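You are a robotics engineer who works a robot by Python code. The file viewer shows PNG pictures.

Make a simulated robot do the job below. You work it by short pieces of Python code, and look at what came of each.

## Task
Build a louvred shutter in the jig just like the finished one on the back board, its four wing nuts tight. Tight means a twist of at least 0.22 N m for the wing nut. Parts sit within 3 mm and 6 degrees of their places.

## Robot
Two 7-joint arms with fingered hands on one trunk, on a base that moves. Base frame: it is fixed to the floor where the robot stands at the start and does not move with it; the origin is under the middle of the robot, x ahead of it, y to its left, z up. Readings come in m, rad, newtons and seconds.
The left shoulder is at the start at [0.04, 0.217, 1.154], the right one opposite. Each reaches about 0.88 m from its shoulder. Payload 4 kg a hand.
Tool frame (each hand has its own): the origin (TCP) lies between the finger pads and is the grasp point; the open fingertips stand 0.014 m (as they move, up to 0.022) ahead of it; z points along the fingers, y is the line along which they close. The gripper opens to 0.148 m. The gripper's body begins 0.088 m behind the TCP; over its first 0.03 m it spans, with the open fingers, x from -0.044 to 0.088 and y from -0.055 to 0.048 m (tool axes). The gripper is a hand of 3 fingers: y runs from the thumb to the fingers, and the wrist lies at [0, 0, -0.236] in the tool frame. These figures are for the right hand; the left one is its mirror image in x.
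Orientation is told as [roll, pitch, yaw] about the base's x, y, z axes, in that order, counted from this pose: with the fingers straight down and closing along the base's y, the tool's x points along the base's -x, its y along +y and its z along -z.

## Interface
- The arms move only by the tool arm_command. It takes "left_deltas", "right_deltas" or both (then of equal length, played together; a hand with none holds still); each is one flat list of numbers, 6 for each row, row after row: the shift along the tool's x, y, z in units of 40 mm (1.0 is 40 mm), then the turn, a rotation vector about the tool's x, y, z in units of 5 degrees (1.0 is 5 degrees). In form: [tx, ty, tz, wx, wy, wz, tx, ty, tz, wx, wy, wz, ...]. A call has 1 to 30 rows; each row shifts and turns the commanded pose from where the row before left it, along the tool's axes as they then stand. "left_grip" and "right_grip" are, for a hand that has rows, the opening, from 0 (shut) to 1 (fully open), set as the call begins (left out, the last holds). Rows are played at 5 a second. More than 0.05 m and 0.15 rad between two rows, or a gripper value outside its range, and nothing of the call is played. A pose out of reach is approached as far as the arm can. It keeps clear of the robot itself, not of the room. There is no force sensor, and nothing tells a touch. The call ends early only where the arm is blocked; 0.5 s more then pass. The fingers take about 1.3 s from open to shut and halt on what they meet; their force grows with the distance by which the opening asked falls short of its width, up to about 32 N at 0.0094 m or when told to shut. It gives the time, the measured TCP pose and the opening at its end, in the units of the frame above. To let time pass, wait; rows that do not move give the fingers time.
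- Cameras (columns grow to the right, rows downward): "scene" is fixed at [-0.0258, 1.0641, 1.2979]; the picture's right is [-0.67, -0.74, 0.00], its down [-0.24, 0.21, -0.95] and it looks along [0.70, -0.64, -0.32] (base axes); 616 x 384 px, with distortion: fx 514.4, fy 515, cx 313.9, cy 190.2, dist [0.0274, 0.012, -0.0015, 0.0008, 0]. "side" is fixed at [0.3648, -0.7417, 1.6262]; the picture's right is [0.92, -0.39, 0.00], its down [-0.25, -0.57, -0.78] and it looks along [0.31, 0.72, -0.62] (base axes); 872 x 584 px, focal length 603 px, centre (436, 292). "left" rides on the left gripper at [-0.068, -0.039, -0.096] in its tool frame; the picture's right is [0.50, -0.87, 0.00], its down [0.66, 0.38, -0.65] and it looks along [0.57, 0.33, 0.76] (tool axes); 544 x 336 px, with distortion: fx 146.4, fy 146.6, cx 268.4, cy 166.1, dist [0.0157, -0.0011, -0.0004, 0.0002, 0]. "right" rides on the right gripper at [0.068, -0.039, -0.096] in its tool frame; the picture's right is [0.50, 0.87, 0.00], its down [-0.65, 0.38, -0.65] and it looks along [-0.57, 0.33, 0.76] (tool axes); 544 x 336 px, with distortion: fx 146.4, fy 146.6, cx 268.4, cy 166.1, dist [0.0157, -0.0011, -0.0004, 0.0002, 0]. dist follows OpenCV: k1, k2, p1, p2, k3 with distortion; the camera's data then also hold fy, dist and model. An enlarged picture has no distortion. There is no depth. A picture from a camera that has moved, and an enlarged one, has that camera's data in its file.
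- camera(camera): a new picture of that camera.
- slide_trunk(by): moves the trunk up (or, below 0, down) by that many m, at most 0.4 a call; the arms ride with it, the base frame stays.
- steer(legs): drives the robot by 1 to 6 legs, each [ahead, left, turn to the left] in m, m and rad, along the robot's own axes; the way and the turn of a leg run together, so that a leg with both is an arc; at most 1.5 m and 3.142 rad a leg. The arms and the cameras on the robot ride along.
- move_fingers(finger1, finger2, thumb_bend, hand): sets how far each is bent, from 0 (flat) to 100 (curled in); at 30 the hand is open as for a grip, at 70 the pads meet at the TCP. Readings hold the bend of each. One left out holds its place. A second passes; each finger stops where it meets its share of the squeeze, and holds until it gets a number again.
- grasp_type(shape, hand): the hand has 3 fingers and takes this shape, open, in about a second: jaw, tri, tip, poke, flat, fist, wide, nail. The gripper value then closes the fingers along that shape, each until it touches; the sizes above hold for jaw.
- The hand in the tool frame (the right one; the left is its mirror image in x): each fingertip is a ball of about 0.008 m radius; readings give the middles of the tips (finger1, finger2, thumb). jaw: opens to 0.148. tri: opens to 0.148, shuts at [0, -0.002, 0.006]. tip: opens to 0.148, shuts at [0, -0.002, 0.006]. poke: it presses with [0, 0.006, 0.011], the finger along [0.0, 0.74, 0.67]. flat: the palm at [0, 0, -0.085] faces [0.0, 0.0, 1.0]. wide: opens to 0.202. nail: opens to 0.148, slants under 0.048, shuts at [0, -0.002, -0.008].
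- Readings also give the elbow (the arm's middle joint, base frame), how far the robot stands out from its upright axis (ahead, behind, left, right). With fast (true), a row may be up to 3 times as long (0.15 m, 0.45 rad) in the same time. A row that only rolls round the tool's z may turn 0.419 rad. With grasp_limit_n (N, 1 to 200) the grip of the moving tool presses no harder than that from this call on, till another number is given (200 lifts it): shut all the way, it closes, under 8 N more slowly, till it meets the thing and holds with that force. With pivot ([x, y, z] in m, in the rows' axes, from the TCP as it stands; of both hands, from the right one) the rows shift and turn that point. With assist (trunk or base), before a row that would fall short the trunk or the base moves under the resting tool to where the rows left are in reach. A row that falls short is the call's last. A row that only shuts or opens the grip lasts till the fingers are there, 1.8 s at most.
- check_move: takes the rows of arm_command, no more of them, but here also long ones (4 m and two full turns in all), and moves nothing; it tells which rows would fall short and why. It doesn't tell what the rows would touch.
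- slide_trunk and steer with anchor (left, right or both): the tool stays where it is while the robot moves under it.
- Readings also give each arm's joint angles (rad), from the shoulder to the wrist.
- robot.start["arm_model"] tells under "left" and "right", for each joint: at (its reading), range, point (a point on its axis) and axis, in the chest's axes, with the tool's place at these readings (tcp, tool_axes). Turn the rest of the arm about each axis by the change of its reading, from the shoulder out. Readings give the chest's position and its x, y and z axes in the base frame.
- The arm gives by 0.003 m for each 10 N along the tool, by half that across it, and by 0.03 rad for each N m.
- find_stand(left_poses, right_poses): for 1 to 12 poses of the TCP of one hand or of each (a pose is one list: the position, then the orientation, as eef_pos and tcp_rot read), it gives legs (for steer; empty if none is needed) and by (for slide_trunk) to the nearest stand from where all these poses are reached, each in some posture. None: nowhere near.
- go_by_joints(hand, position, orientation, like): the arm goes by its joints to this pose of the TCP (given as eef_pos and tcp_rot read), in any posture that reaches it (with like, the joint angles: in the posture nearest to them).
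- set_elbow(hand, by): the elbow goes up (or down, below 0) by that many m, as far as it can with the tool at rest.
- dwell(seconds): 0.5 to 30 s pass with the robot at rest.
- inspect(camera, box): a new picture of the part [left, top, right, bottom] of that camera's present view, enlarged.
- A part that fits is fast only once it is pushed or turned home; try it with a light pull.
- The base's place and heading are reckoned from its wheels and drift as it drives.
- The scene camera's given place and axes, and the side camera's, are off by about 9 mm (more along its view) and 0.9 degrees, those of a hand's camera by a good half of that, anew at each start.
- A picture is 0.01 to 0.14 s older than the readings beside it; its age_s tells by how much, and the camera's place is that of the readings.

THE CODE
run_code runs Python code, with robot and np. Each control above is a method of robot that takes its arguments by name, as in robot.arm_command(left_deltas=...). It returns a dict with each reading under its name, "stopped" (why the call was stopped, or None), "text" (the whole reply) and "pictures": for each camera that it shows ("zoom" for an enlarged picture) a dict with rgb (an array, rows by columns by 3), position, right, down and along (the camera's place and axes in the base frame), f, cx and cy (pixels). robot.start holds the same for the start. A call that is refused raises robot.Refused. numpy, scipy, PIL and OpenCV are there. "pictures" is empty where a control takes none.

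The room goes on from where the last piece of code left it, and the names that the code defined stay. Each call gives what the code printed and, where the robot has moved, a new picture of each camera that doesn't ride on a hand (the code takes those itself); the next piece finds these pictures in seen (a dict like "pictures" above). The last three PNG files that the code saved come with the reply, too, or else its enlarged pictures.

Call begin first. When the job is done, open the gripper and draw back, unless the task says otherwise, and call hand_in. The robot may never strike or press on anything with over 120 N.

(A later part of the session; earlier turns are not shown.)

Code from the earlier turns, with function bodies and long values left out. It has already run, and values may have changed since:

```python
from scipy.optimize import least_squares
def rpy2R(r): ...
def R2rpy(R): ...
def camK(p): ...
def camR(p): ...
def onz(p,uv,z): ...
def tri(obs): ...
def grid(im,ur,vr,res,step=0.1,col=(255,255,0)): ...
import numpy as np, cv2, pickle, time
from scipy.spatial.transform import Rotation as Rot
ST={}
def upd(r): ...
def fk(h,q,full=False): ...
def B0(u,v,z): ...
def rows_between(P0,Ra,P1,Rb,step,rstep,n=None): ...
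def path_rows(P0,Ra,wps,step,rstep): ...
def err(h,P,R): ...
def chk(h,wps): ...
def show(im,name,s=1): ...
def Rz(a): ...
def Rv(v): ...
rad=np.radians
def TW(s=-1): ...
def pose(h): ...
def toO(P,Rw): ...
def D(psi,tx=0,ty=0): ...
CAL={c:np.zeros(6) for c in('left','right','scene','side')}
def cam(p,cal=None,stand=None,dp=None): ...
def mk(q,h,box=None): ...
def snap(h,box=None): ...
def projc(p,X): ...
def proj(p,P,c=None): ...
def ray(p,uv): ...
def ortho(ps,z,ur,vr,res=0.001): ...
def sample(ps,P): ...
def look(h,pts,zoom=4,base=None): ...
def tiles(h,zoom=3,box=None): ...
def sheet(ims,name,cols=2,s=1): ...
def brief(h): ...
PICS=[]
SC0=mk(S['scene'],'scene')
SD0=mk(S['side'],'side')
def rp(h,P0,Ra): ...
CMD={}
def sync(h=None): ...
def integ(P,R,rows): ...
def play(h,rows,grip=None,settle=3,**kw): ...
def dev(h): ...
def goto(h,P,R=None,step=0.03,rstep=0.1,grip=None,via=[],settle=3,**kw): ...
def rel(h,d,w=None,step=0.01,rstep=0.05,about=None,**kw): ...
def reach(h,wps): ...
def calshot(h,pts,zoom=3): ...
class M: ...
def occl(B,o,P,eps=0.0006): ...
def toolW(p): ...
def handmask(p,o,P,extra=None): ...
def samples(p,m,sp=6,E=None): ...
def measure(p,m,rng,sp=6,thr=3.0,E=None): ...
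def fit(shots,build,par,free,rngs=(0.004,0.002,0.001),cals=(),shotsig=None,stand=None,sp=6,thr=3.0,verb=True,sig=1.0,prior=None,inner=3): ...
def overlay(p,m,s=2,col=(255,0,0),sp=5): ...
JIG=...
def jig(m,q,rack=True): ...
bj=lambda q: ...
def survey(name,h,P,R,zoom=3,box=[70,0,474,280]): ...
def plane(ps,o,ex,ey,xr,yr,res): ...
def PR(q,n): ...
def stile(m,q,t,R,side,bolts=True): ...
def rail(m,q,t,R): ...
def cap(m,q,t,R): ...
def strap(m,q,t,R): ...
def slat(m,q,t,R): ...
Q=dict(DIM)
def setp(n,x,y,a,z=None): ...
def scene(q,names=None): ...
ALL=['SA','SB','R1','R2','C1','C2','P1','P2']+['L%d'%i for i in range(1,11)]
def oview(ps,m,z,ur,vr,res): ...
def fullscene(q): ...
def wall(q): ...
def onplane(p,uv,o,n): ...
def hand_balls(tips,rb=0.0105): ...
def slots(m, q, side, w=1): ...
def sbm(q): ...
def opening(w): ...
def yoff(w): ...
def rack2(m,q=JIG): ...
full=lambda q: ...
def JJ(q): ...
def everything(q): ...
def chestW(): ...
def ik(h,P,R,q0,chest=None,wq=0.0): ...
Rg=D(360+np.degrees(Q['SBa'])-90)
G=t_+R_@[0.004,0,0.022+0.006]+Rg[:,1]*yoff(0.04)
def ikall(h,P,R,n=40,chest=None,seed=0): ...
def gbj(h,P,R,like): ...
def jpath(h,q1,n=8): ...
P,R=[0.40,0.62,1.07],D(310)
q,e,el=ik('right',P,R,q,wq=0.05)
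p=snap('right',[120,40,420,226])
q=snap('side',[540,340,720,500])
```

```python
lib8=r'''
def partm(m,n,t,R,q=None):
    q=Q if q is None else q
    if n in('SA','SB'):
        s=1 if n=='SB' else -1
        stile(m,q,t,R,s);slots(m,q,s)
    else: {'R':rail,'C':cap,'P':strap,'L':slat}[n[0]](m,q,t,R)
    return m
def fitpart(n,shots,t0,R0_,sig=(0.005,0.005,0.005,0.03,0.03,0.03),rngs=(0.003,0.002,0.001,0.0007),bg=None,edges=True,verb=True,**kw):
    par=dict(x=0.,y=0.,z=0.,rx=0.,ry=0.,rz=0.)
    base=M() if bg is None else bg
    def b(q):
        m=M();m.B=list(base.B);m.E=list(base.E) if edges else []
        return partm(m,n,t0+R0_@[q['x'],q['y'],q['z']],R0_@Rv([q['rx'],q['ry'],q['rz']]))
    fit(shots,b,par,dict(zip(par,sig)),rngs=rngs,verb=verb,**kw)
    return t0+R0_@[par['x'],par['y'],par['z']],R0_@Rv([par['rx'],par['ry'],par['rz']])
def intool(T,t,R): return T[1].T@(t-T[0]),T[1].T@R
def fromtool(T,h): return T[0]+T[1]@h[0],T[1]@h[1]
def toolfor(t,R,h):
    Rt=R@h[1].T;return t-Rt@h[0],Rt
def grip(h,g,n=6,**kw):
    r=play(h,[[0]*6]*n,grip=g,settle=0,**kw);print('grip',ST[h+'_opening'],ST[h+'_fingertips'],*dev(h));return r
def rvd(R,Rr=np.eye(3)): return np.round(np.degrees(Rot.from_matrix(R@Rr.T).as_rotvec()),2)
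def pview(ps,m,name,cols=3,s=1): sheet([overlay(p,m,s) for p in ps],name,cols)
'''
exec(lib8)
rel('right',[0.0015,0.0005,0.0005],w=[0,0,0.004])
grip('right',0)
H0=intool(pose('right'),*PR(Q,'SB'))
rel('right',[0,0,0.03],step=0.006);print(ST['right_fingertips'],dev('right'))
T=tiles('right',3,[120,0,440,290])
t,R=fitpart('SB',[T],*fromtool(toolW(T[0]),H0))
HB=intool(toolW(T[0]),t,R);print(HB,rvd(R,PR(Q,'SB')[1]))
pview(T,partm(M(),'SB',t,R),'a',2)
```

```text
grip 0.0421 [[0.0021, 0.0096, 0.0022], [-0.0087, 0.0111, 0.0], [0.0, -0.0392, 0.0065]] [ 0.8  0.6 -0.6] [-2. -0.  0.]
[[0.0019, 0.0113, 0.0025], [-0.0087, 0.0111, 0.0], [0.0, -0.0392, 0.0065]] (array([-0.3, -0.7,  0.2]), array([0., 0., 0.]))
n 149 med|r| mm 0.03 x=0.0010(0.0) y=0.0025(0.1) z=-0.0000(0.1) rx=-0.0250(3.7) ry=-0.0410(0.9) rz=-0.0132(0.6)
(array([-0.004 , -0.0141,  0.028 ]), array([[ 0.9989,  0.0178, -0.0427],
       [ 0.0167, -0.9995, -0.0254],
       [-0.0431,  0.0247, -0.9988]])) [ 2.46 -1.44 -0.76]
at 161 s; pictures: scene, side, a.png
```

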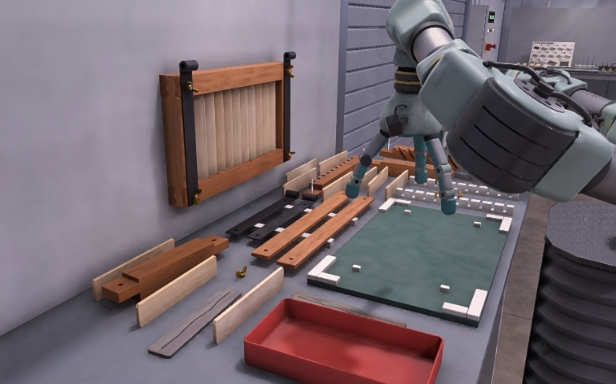

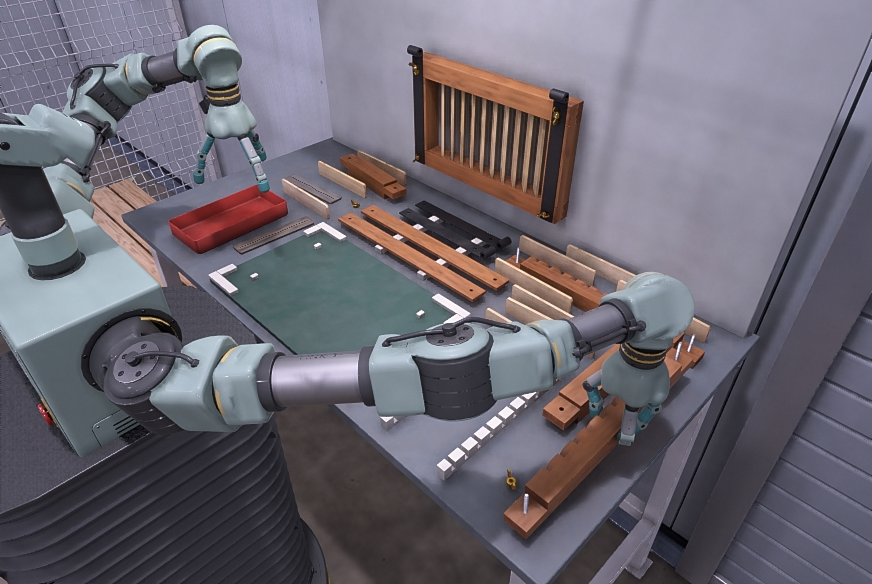

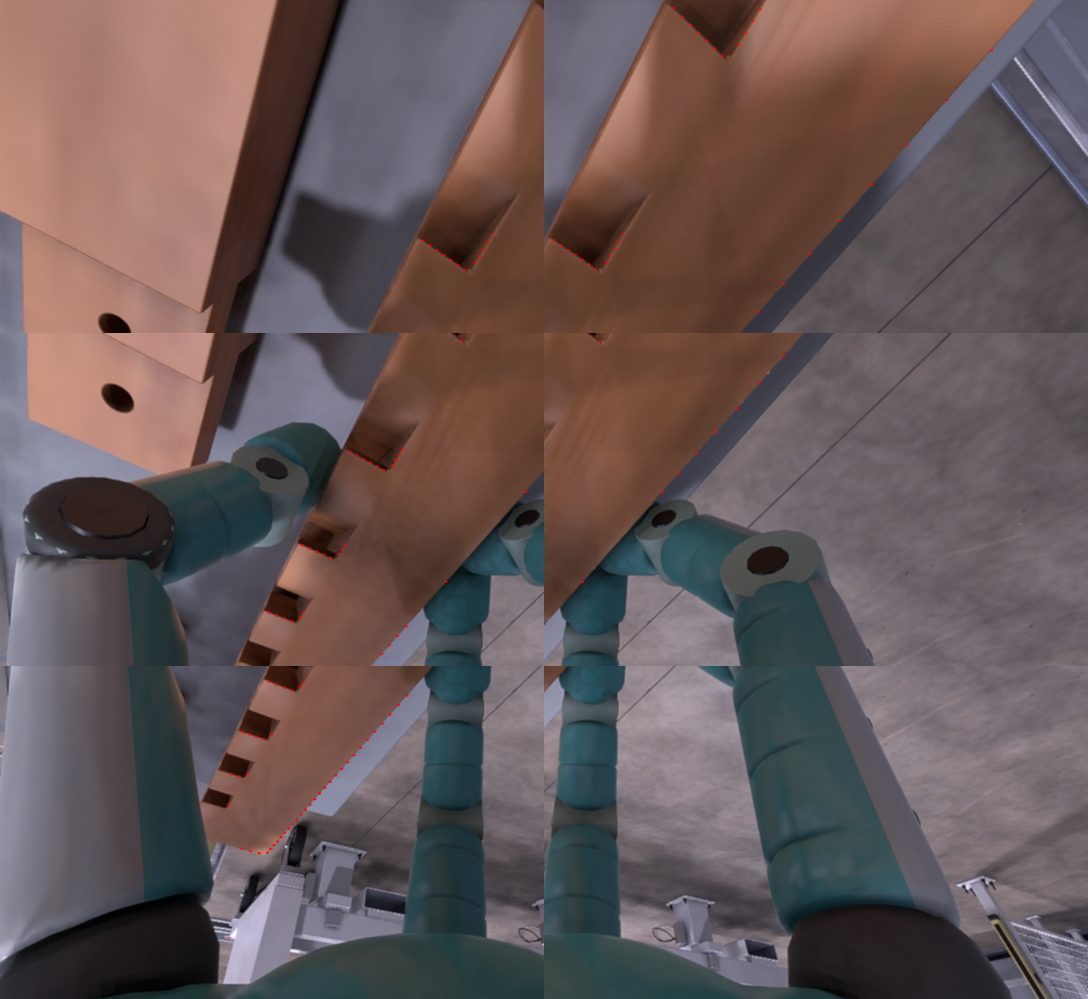

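```python
rel('right',[0,0,-0.03],step=0.004);print(dev('right'))
grip('right',opening(0.052))
T=tiles('right',3,[120,0,440,290])
t,R=fitpart('SB',[T],*PR(Q,'SB'),sig=(.005,.005,.0005,.001,.001,.03),rngs=(0.004,0.002,0.001))
print(t,rvd(R,PR(Q,'SB')[1]),intool(toolW(T[0]),t,R))
for w in (0.040,0.038,0.036,0.034,0.032):
    print(w,opening(w)*.148);grip('right',opening(w))
```

```text
(array([ 0.1, -0.2, -0.7]), array([-2., -0.,  0.]))
grip 0.0745 [[0.0388, 0.0226, 0.0063], [-0.0392, 0.0231, 0.0067], [-0.0007, -0.0462, 0.0062]] [-0.  -0.4 -0.5] [-2.  1.  0.]
n 237 med|r| mm 0.31 x=-0.0035(0.1) y=0.0024(0.1) z=-0.0003(0.1) rx=-0.0003(1.0) ry=0.0020(0.8) rz=-0.0235(0.6)
[0.5941 0.6744 0.8491] [-0.12 -0.02 -1.35] (array([-0.0075, -0.0132,  0.0284]), array([[ 0.9996,  0.0275,  0.    ],
       [ 0.0275, -0.9996, -0.0013],
       [-0.    ,  0.0013, -1.    ]]))
0.04 0.05866666666666667
grip 0.0583 [[0.0334, 0.0174, 0.0052], [-0.0318, 0.0192, 0.0057], [-0.0001, -0.0377, 0.0061]] [-0.2 -0.3 -0.4] [-2.  1.  0.]
0.038 0.055999999999999994
grip 0.0549 [[0.0293, 0.0178, 0.006], [-0.0303, 0.0164, 0.0067], [-0.0001, -0.0371, 0.0058]] [-0.1 -0.3 -0.6] [-0.  1.  0.]
0.036 0.05333333333333333
grip 0.0518 [[0.0274, 0.0165, 0.0055], [-0.0278, 0.0164, 0.0056], [-0.0004, -0.0361, 0.0063]] [ 0.1 -0.1 -0.8] [-0.  1.  0.]
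0.034 0.050666666666666665
grip 0.0515 [[0.0252, 0.0165, 0.0056], [-0.0278, 0.0164, 0.0056], [-0.0004, -0.0361, 0.0063]] [ 0.4 -0.2 -0.8] [-3.  0. -3.]
0.032 0.048
grip 0.0503 [[0.0228, 0.0172, 0.005], [-0.0232, 0.0158, 0.005], [-0.0004, -0.0361, 0.0063]] [ 0.6 -0.1 -0.9] [-2. -0. -1.]
at 175 s; pictures: scene, side, 357_zoom.png, 358_zoom.png, 359_zoom.png
```

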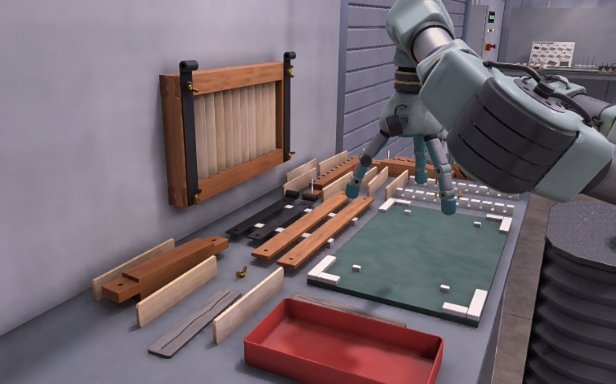

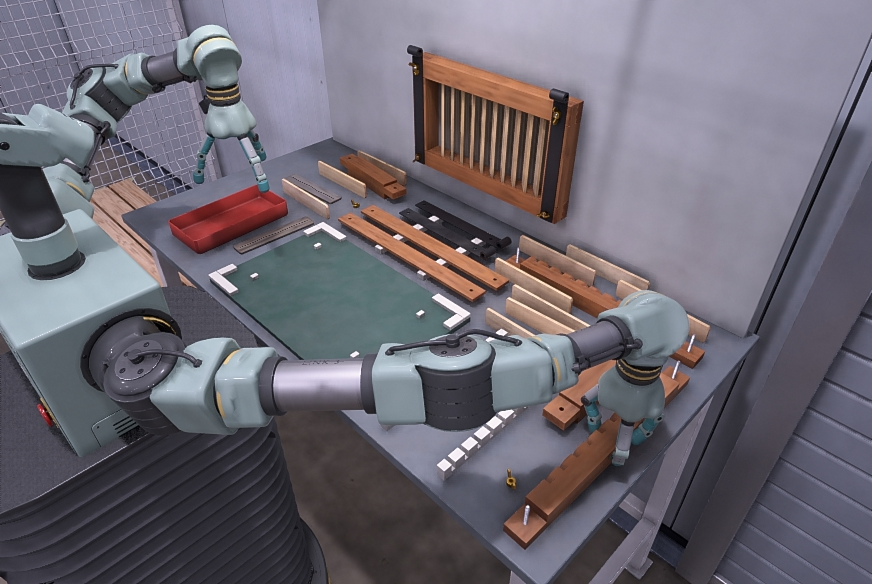

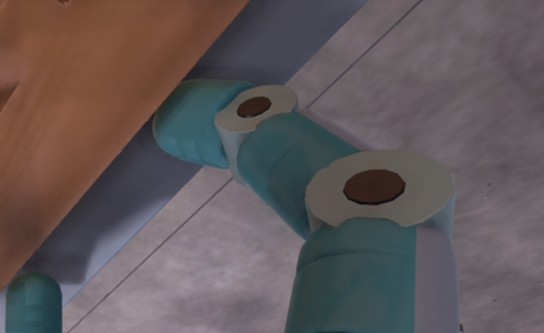

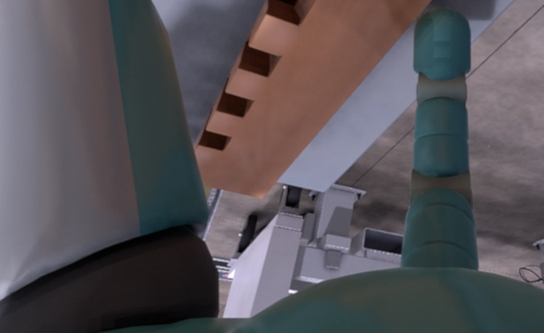

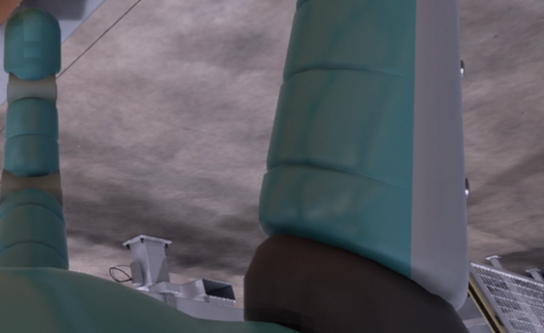

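```python
H0=(np.array([-0.0075,-0.0098,0.028]),HB[1]*0+np.diag([1.,-1,-1]))
rel('right',[0,0,0.03],step=0.006);print(ST['right_fingertips'],dev('right'))
T=tiles('right',3,[160,0,400,290])
t,R=fitpart('SB',[T],*fromtool(toolW(T[0]),H0),rngs=(0.004,0.003,0.002,0.001,0.0007))
HB=intool(toolW(T[0]),t,R);print(HB,rvd(R,PR(Q,'SB')[1]))
pview(T,partm(M(),'SB',t,R),'a',2)
```

```text
[[0.0228, 0.0158, 0.0039], [-0.024, 0.0139, 0.0053], [-0.0004, -0.0361, 0.0063]] (array([ 0.9, -0.2, -0.7]), array([ 0., -2., -1.]))
n 416 med|r| mm 0.05 x=0.0025(0.0) y=0.0018(0.0) z=-0.0003(0.1) rx=0.0009(1.7) ry=-0.0398(0.8) rz=-0.0186(0.5)
(array([-0.005 , -0.0116,  0.0283]), array([[ 0.999 ,  0.0186, -0.0398],
       [ 0.0186, -0.9998,  0.0005],
       [-0.0398, -0.0013, -0.9992]])) [ 2.28 -0.07 -0.89]
at 177 s; pictures: scene, side, a.png
```

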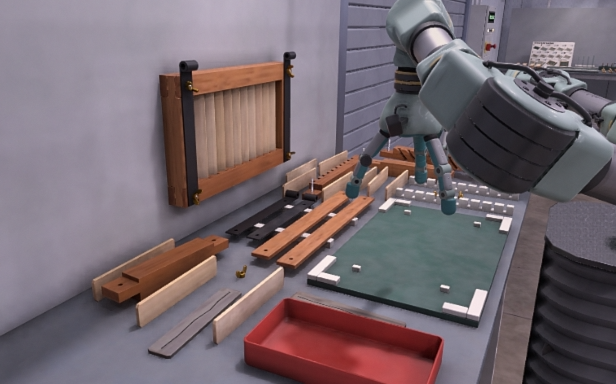

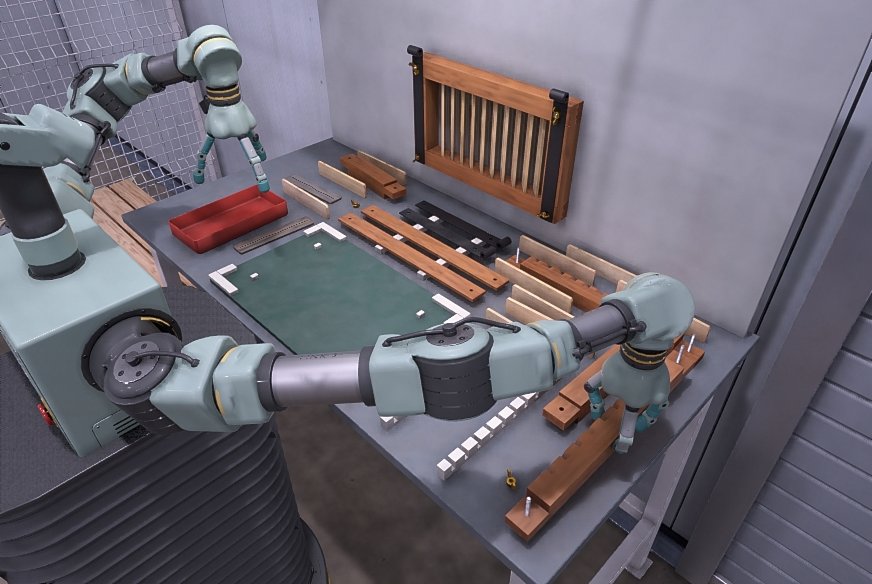

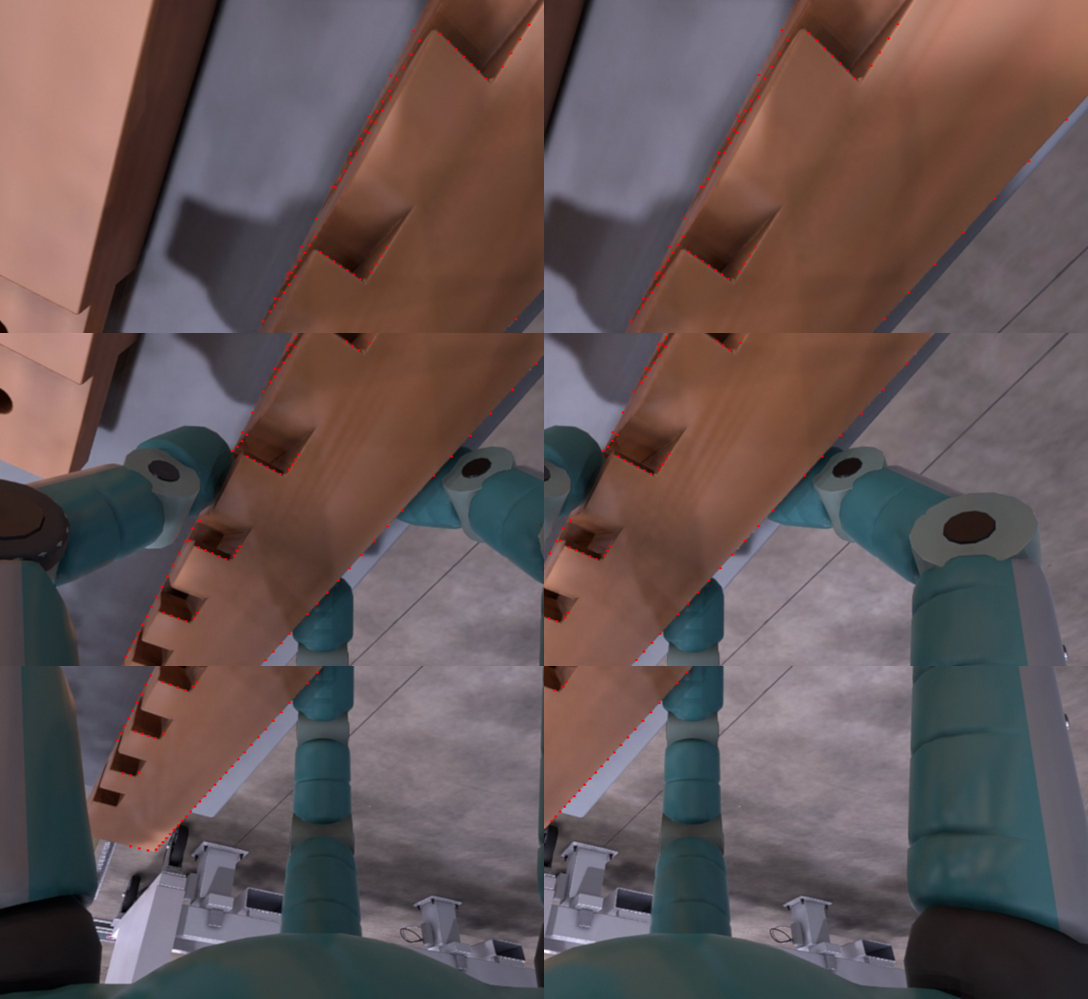

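```python
ALL=[n for n in ALL if n!='SB']
def static(q=None,names=None):
    q=Q if q is None else q
    m=scene(q,names);jig(m,JIG);rack2(m,JIG);return m
pts=[(-0.2,0.7,0.87),(-0.2,0.5,0.87),(0.2,0.7,0.87),(0.33,0.72,0.87),(-0.35,0.95,0.87),(-0.15,0.88,0.87),(0.15,0.88,0.87),(0.35,0.98,0.87)]
FX={c:look(c,pts,4.5) for c in('side','scene')}
m=static()
sheet([overlay(FX['side'][2],m,1),overlay(FX['side'][0],m,1),overlay(FX['scene'][2],m,1.4),overlay(FX['scene'][0],m,1.4)],'a',2)
```

```text
at 177 s; pictures: a.png
```

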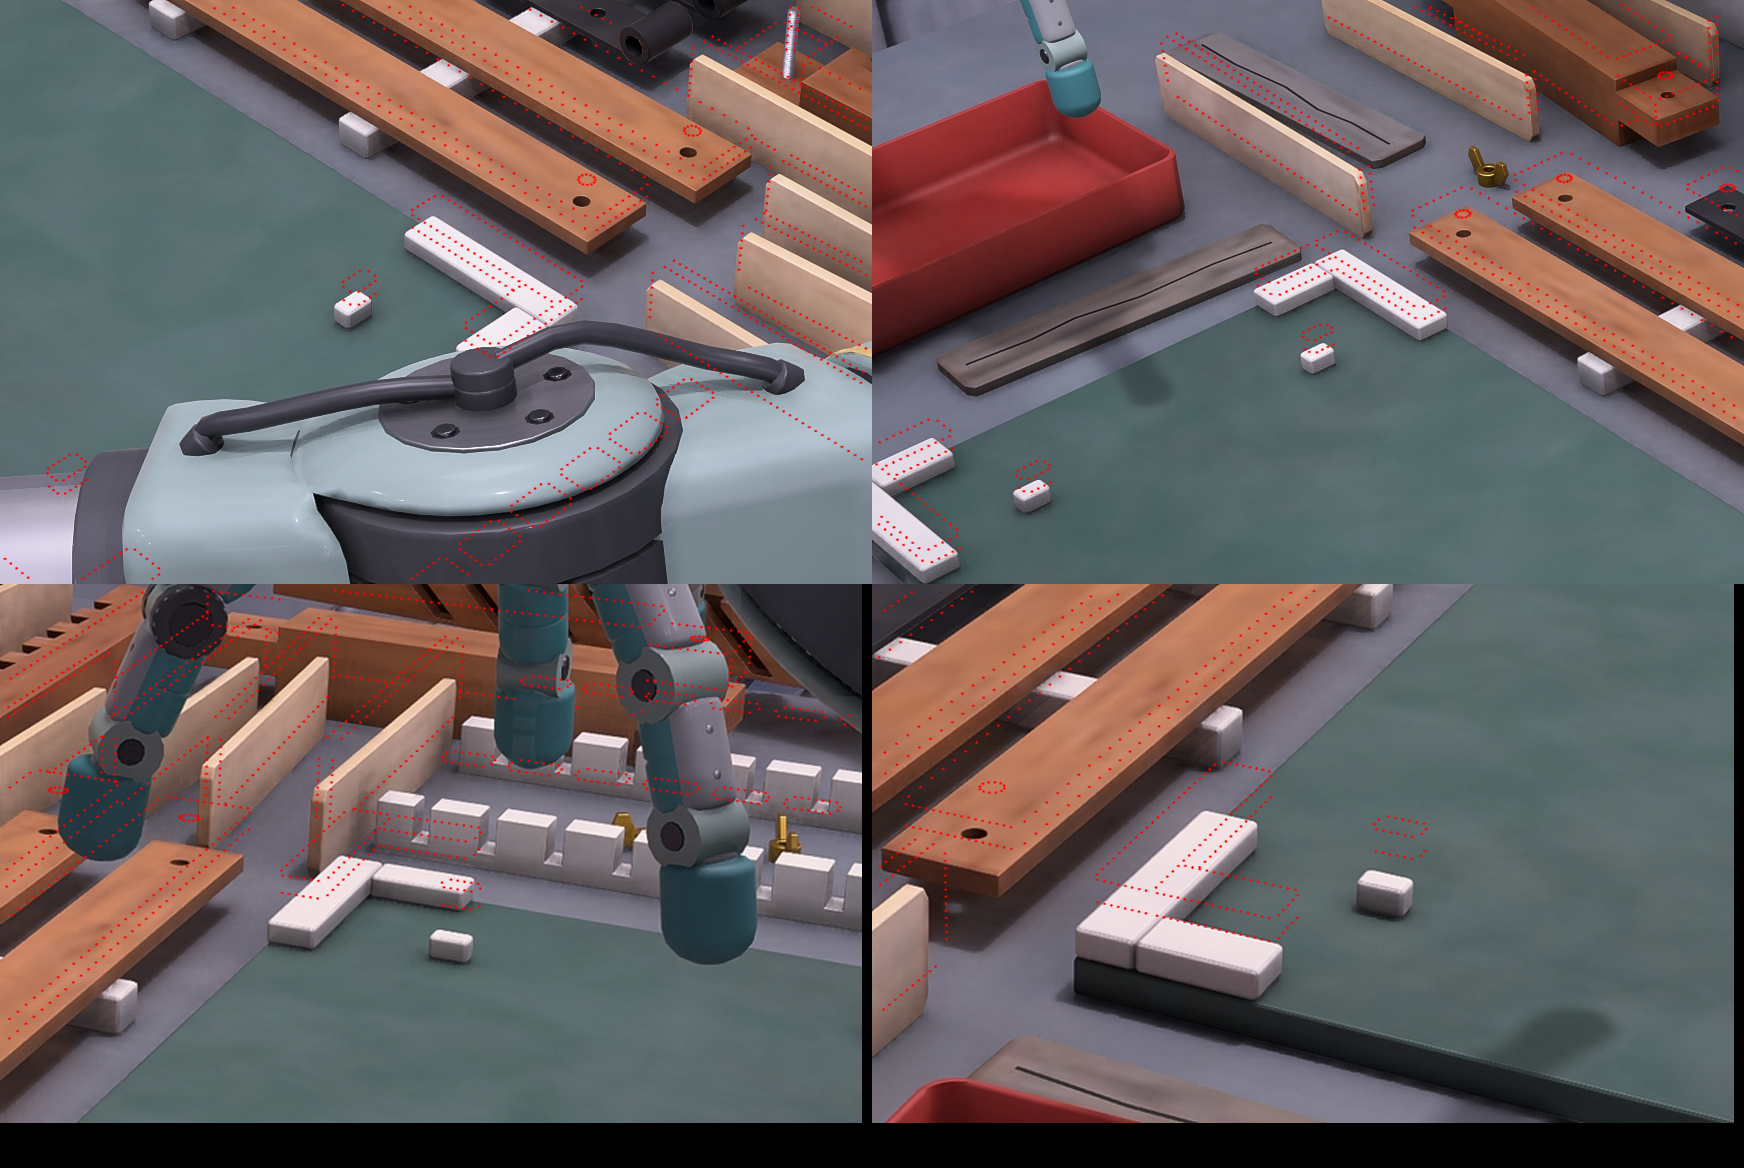

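```python
def hole(n,s): 
    t,R=PR(Q,n);return t+R@{'C':[s*Q['cx_'],0,Q['cH']],'R':[s*Q['ry'],0,Q['rt1']]}[n[0]]
stp=lambda sx,sy:np.array([sx*0.169,0.6+sy*0.0817,0.870])
obs={'side':[(FX['side'][2],hole('C1',1),(581,202)),(FX['side'][2],hole('C2',1),(688,153)),(FX['side'][2],stp(1,1),(353,303)),(FX['side'][0],hole('C1',-1),(1463-872,234)),(FX['side'][0],hole('R2',1),(1667-872,96)),(FX['side'][0],stp(-1,-1),(1032-872,490))],
'scene':[(FX['scene'][2],hole('C1',1),np.array((179,862-584))/1.4),(FX['scene'][2],stp(1,1),np.array((451,935-584))/1.4),(FX['scene'][0],hole('C1',-1),np.array((974-872,833-584))/1.4),(FX['scene'][0],stp(-1,1),np.array((1385-872,879-584))/1.4)]}
for c in obs:
    f=lambda x:np.r_[np.concatenate([proj(p,P,cam(p,x))[0]-uv for p,P,uv in obs[c]]),x[:3]/0.009,x[3:]/0.016]
    s=least_squares(f,np.zeros(6));CAL[c]=s.x;print(c,s.x,np.abs(s.fun[:-6]).max())
    fit([FX[c]],lambda q:static(),Q,{},rngs=(0.003,0.002,0.0015,0.001),cals=(c,),sp=10);print(CAL[c])
m=static()
sheet([overlay(FX['side'][7],m,1),overlay(FX['side'][0],m,1),overlay(FX['scene'][4],m,1.4),overlay(FX['scene'][1],m,1.4)],'a',2)
```

```text
side [ 0.0094 -0.0048 -0.0023  0.0043 -0.006  -0.0025] 0.6217872209871302
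n 5023 med|r| mm 0.06 
[ 0.0137 -0.0045  0.0003  0.0042 -0.0092 -0.0019]
scene [-0.0001 -0.0062  0.0064  0.0078  0.0034 -0.0138] 0.2706321165829877
n 3611 med|r| mm 0.08 
[-0.003  -0.008   0.0091  0.0057  0.0057 -0.0191]
at 177 s; pictures: a.png
```

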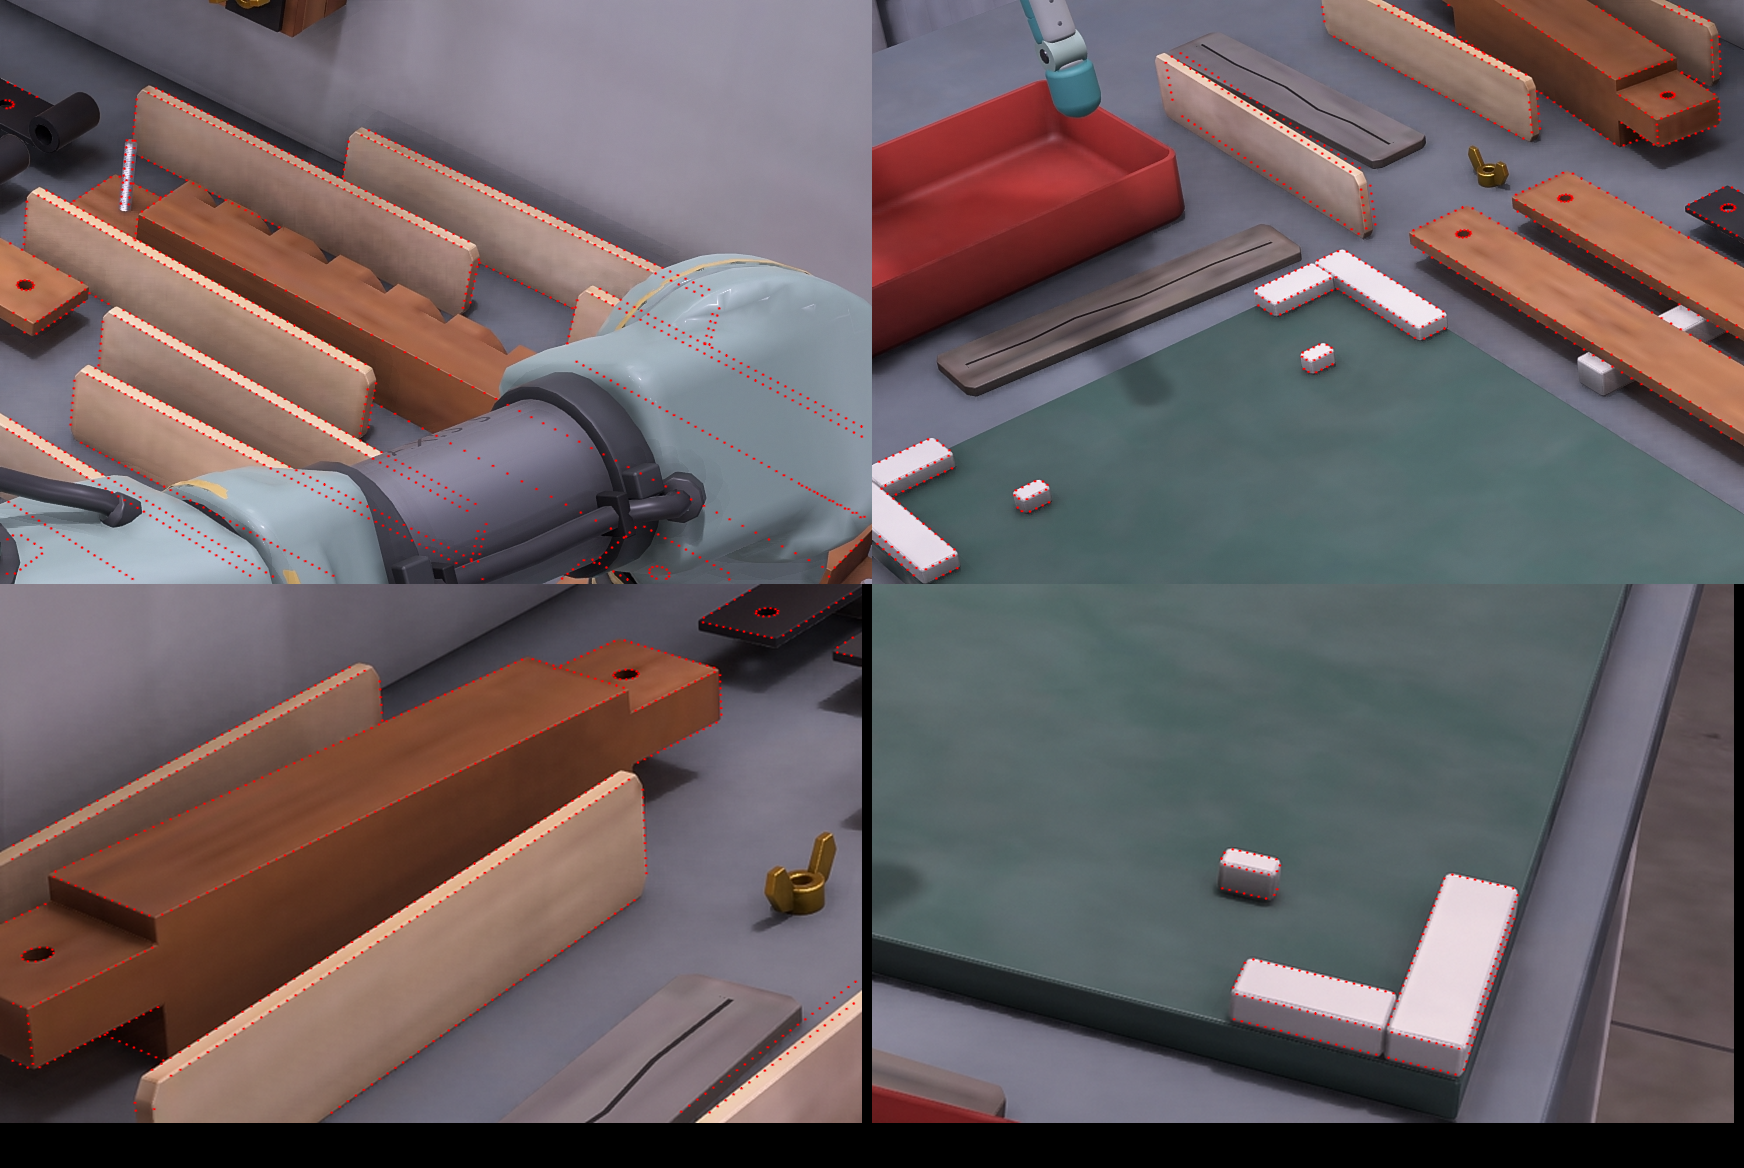

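```python
lib9=r'''
def armballs(h,fingers=True):
    cp,cR=chestW();_,_,pts,_=fk(h,ST[h+'_joint angles'],True);pts=pts@cR.T+cp;P,R=pose(h);out=[]
    for a,b,r in((pts[1],pts[3],0.062),(pts[3],pts[5],0.058)):
        for f in np.linspace(0,1,12): out.append(np.r_[a+(b-a)*f,r])
    out.append(np.r_[pts[3],0.078])
    for z in(-0.2,-0.17,-0.145): out.append(np.r_[P+R[:,2]*z,0.042])
    if fingers:
        b=hand_balls(ST[h+'_fingertips']);out+=list(np.c_[b[:,:3]@R.T+P,b[:,3]])
        out.append(np.r_[P+R@[0.075*(1 if h=='right' else -1),-0.043,-0.105],0.024])
    return np.array(out)
def snap(h,box=None):
    r=robot.inspect(camera=h,box=[int(round(b)) for b in box]) if box is not None else robot.camera(camera=h)
    p=mk(list(r['pictures'].values())[0],h,box);p['id']=len(PICS);PICS.append(p)
    if len(PICS)>1500: PICS[len(PICS)-1500]=None
    p['balls']=np.vstack([armballs(k) for k in('left','right') if k!=h]);return p
BASEP={'scene':SC0,'side':SD0}
def fx(pts,zoom=5,cams=('side','scene')): return [look(c,pts,zoom,BASEP[c]) for c in cams]
def put(h,H,t,R,**kw):
    "move so that the held part (H: part in the commanded tool frame) goes to t,R"
    return goto(h,*toolfor(np.array(t,float),R,H),**kw)
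'''
exec(lib9)
P,R=[-0.48,0.22,1.05],D(330)
print(reach('left',[([-0.45,0.45,1.07],D(315)),(P,R)]))
goto('left',P,R,via=[([-0.45,0.45,1.07],D(315))],grip=0.5)
brief('left')
put('right',HB,[0.585,0.675,0.95],Rz(rad(90)),step=0.015)
wps=[toolfor(np.array(t),Rz(rad(a)),HB) for t,a in(([0.42,0.66,0.95],60),([0.3,0.62,0.95],0),([0,0.5,0.93],0),([0,0.49,0.89],0))]
print(reach('right',wps))
goto('right',*wps[-1],via=wps[:-1],step=0.02,rstep=0.07,settle=5)
brief('right');print(dev('right'),ST['right_fingertips'])
```

```text
(False, 'left hand would fall short: row 3, 4 (row 3: joint 1, 6 at its end (1 is at the shoulder); short by 0.105 m and 0.122 rad; another posture of the arm reaches the last pose; with assist the robot looks for a place from which the rows are in reach)')
['left hand out of reach, approached as far as the arm can: row 9 (row 9: joint 1, 6 at its end (1 is at the shoulder); short by 0.018 m and 0.017 rad)']
left [-0.4485  0.4384  1.0707] y [ 0.714  -0.7001 -0.003 ] z [-0.0035  0.0007 -1.    ] open 0.0731 q [2.962, 1.403, -2.313, 1.984, -2.442, 2.89, 0.089]
(True, 'every row is in reach')
right [0.0059 0.4793 0.9159] y [ 0.0204 -0.9998  0.003 ] z [-0.0399 -0.0038 -0.9992] open 0.051 q [1.724, 0.255, -1.475, 2.169, -1.991, 1.892, 1.297]
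(array([-0.4,  0.9, -2.2]), array([-2.5,  0.2,  1.7])) [[0.0226, 0.0147, 0.0047], [-0.0254, 0.0135, 0.0051], [-0.0004, -0.0361, 0.0063]]
at 193 s; pictures: scene, side
```

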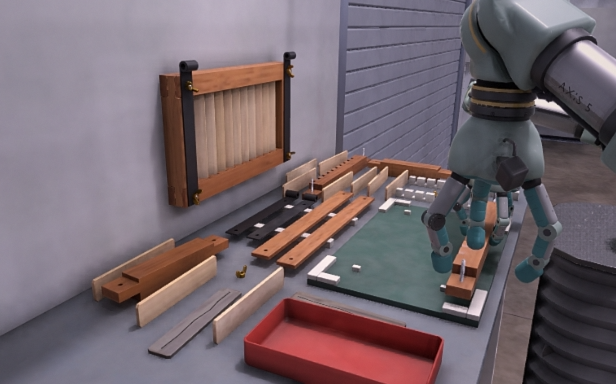

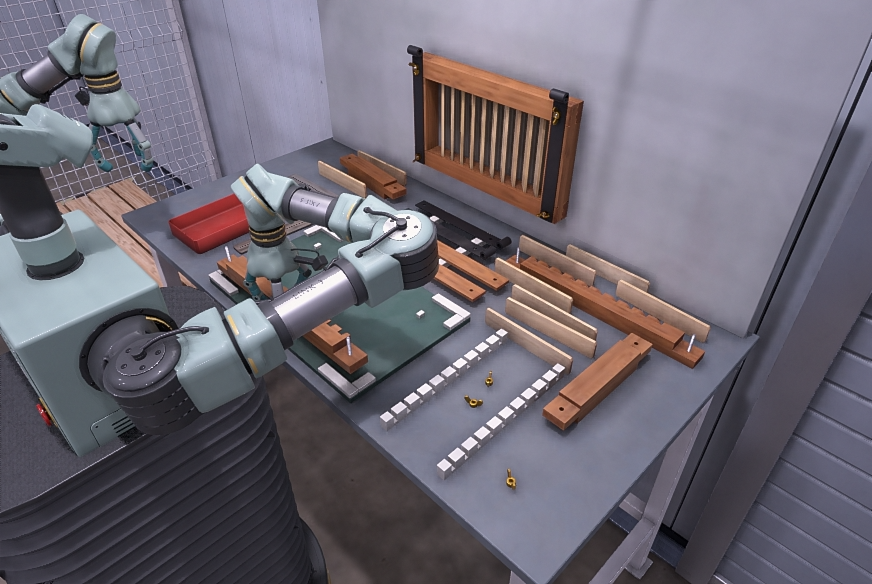

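```python
goto('left',[-0.27,0.60,1.03],D(285),grip=1,settle=4)
def meas(n,h,H,pts,own=None,obs=None,rngs=(0.003,0.002,0.001,0.0007),sig=(0.005,0.005,0.005,0.03,0.03,0.03),bg=None,name='a',zoom=5,show_=True):
    t0,R0_=fromtool(pose(h),H) if h else H
    P=np.array(pts)@R0_.T+t0
    shots=[s for s in fx(P,zoom) if s]
    if own: shots.append(tiles(h,3,own) if len(own)==4 and np.isscalar(own[0]) else look(h,np.array(own)@R0_.T+t0,4))
    if obs: shots.append(look(obs,P,4))
    shots=[s for s in shots if s]
    bg=static() if bg is None else bg
    t,R=fitpart(n,shots,t0,R0_,sig=sig,rngs=rngs,bg=bg,shotsig=(0.0006,0.001))
    m=M();m.B=list(bg.B);m.E=list(bg.E);partm(m,n,t,R)
    ims=[cv2.resize(overlay(p,m,872/p['rgb'].shape[1]),None,fx=.66,fy=.66,interpolation=cv2.INTER_AREA) for s in shots for p in s]
    if show_: sheet(ims[:9],name,3)
    global LAST;LAST=shots
    return t,R
t,R=meas('SB','right',HB,[(-0.18,0,0.02),(0.18,0,0.02)],own=[160,0,400,290],obs='left')
print(t,rvd(R),[np.round(s[0]['dp']*1000,1) for s in LAST])
```

```text
n 2171 med|r| mm 0.10 x=-0.0018(0.1) y=-0.0007(0.0) z=-0.0002(0.0) rx=0.0074(1.3) ry=-0.0095(0.3) rz=0.0088(0.2)
[-0.0022  0.4901  0.8876] [ 0.34 -0.53  0.49] [array([-0.,  0.,  0.,  0.,  0., -0.]), array([-0., -0., -0., -0.,  0., -0.]), array([-0.8,  0.4,  0.5, -1. ,  0.3,  0.1]), array([-1.4,  1.1, -0. ,  0.2, -0.7,  1.5])]
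at 195 s; pictures: scene, side, a.png
```

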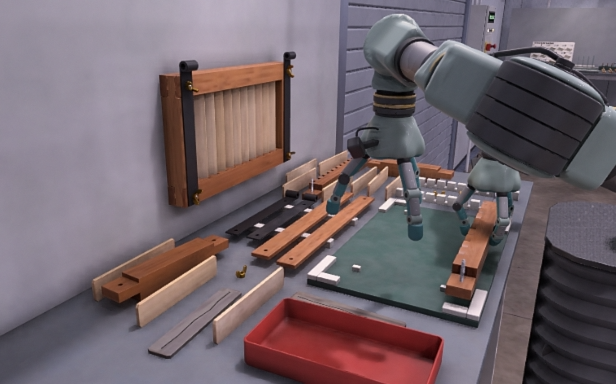

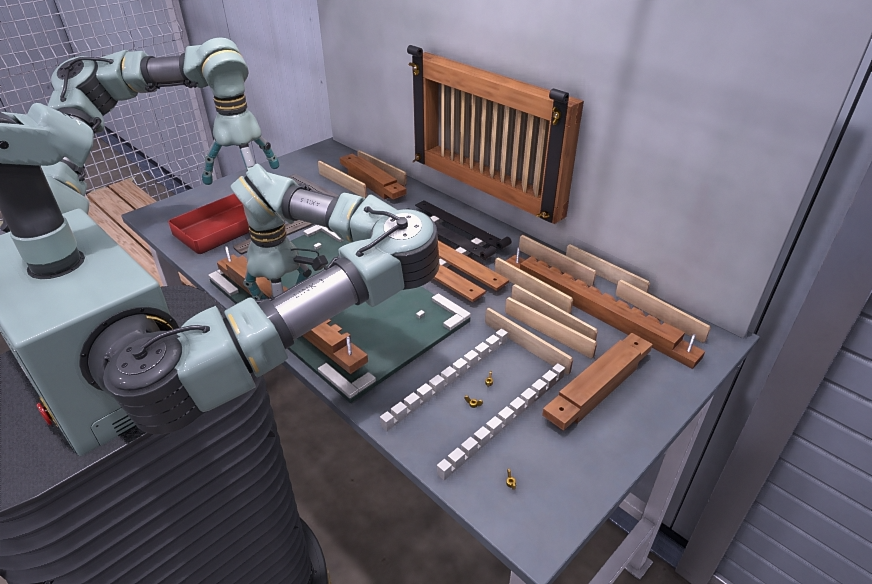

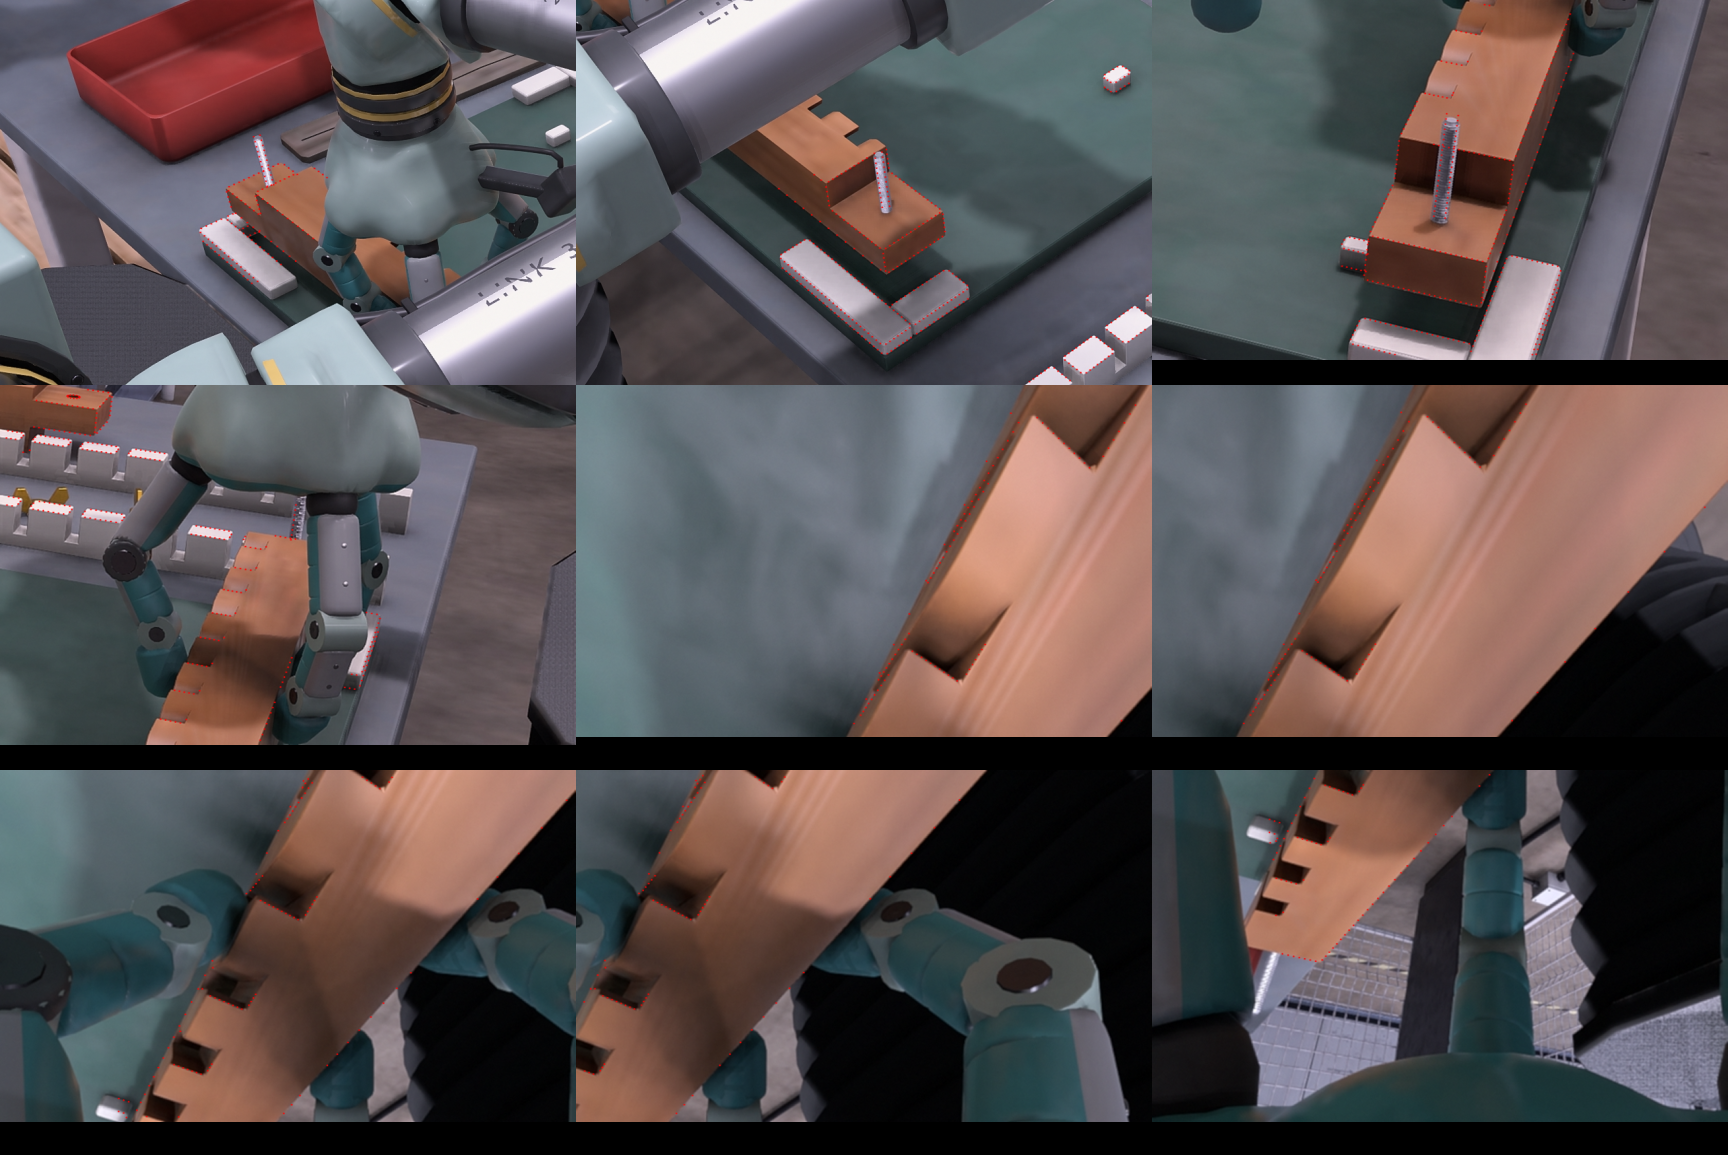

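```python
def servo(n,h,t,R,tt,RT,pts,it=3,tol=0.0005,half=0.2,step=0.004,**kw):
    for i in range(it):
        Hc=intool(CMD[h],t,R);put(h,Hc,tt,RT,step=step,rstep=0.02,settle=4)
        t,R=meas(n,None,fromtool(CMD[h],Hc),pts,**kw) if 'own' not in kw else meas(n,h,intool(pose(h),*fromtool(CMD[h],Hc)),pts,**kw)
        e=[t+R@[s*half,0,0]-(np.array(tt)+RT@[s*half,0,0]) for s in(-1,1)]
        print('  err ends mm',np.round(e[0]*1000,1),np.round(e[1]*1000,1),'rot',rvd(R,RT),*dev(h))
        if max(np.abs(e[0][:2]).max(),np.abs(e[1][:2]).max())<tol and max(abs(e[0][2]),abs(e[1][2]))<3*tol: break
    return t,R
EP=[(-0.18,0,0.02),(0.18,0,0.02)]
t,R=servo('SB','right',t,R,[0,0.49,0.874],np.eye(3),EP,obs='left')
```

```text
n 1770 med|r| mm 0.10 x=0.0002(0.1) y=0.0007(0.1) z=-0.0002(0.0) rx=-0.0076(1.6) ry=-0.0040(0.3) rz=-0.0002(0.2)
  err ends mm [ 0.2  0.8 -1. ] [0.2 0.7 0.6] rot [-0.44 -0.23 -0.01] [-0.2  1.1 -1.7] [-1.6 -3.2 -1.5]
n 1791 med|r| mm 0.10 x=0.0001(0.1) y=-0.0001(0.1) z=0.0007(0.0) rx=0.0024(1.6) ry=-0.0007(0.3) rz=-0.0005(0.2)
  err ends mm [ 0.1 -0.   0.5] [ 0.1 -0.2  0.8] rot [ 0.14 -0.04 -0.03] [-0.   0.1 -1.5] [-2.3 -4.2 -2.1]
at 198 s; pictures: scene, side, a.png
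```

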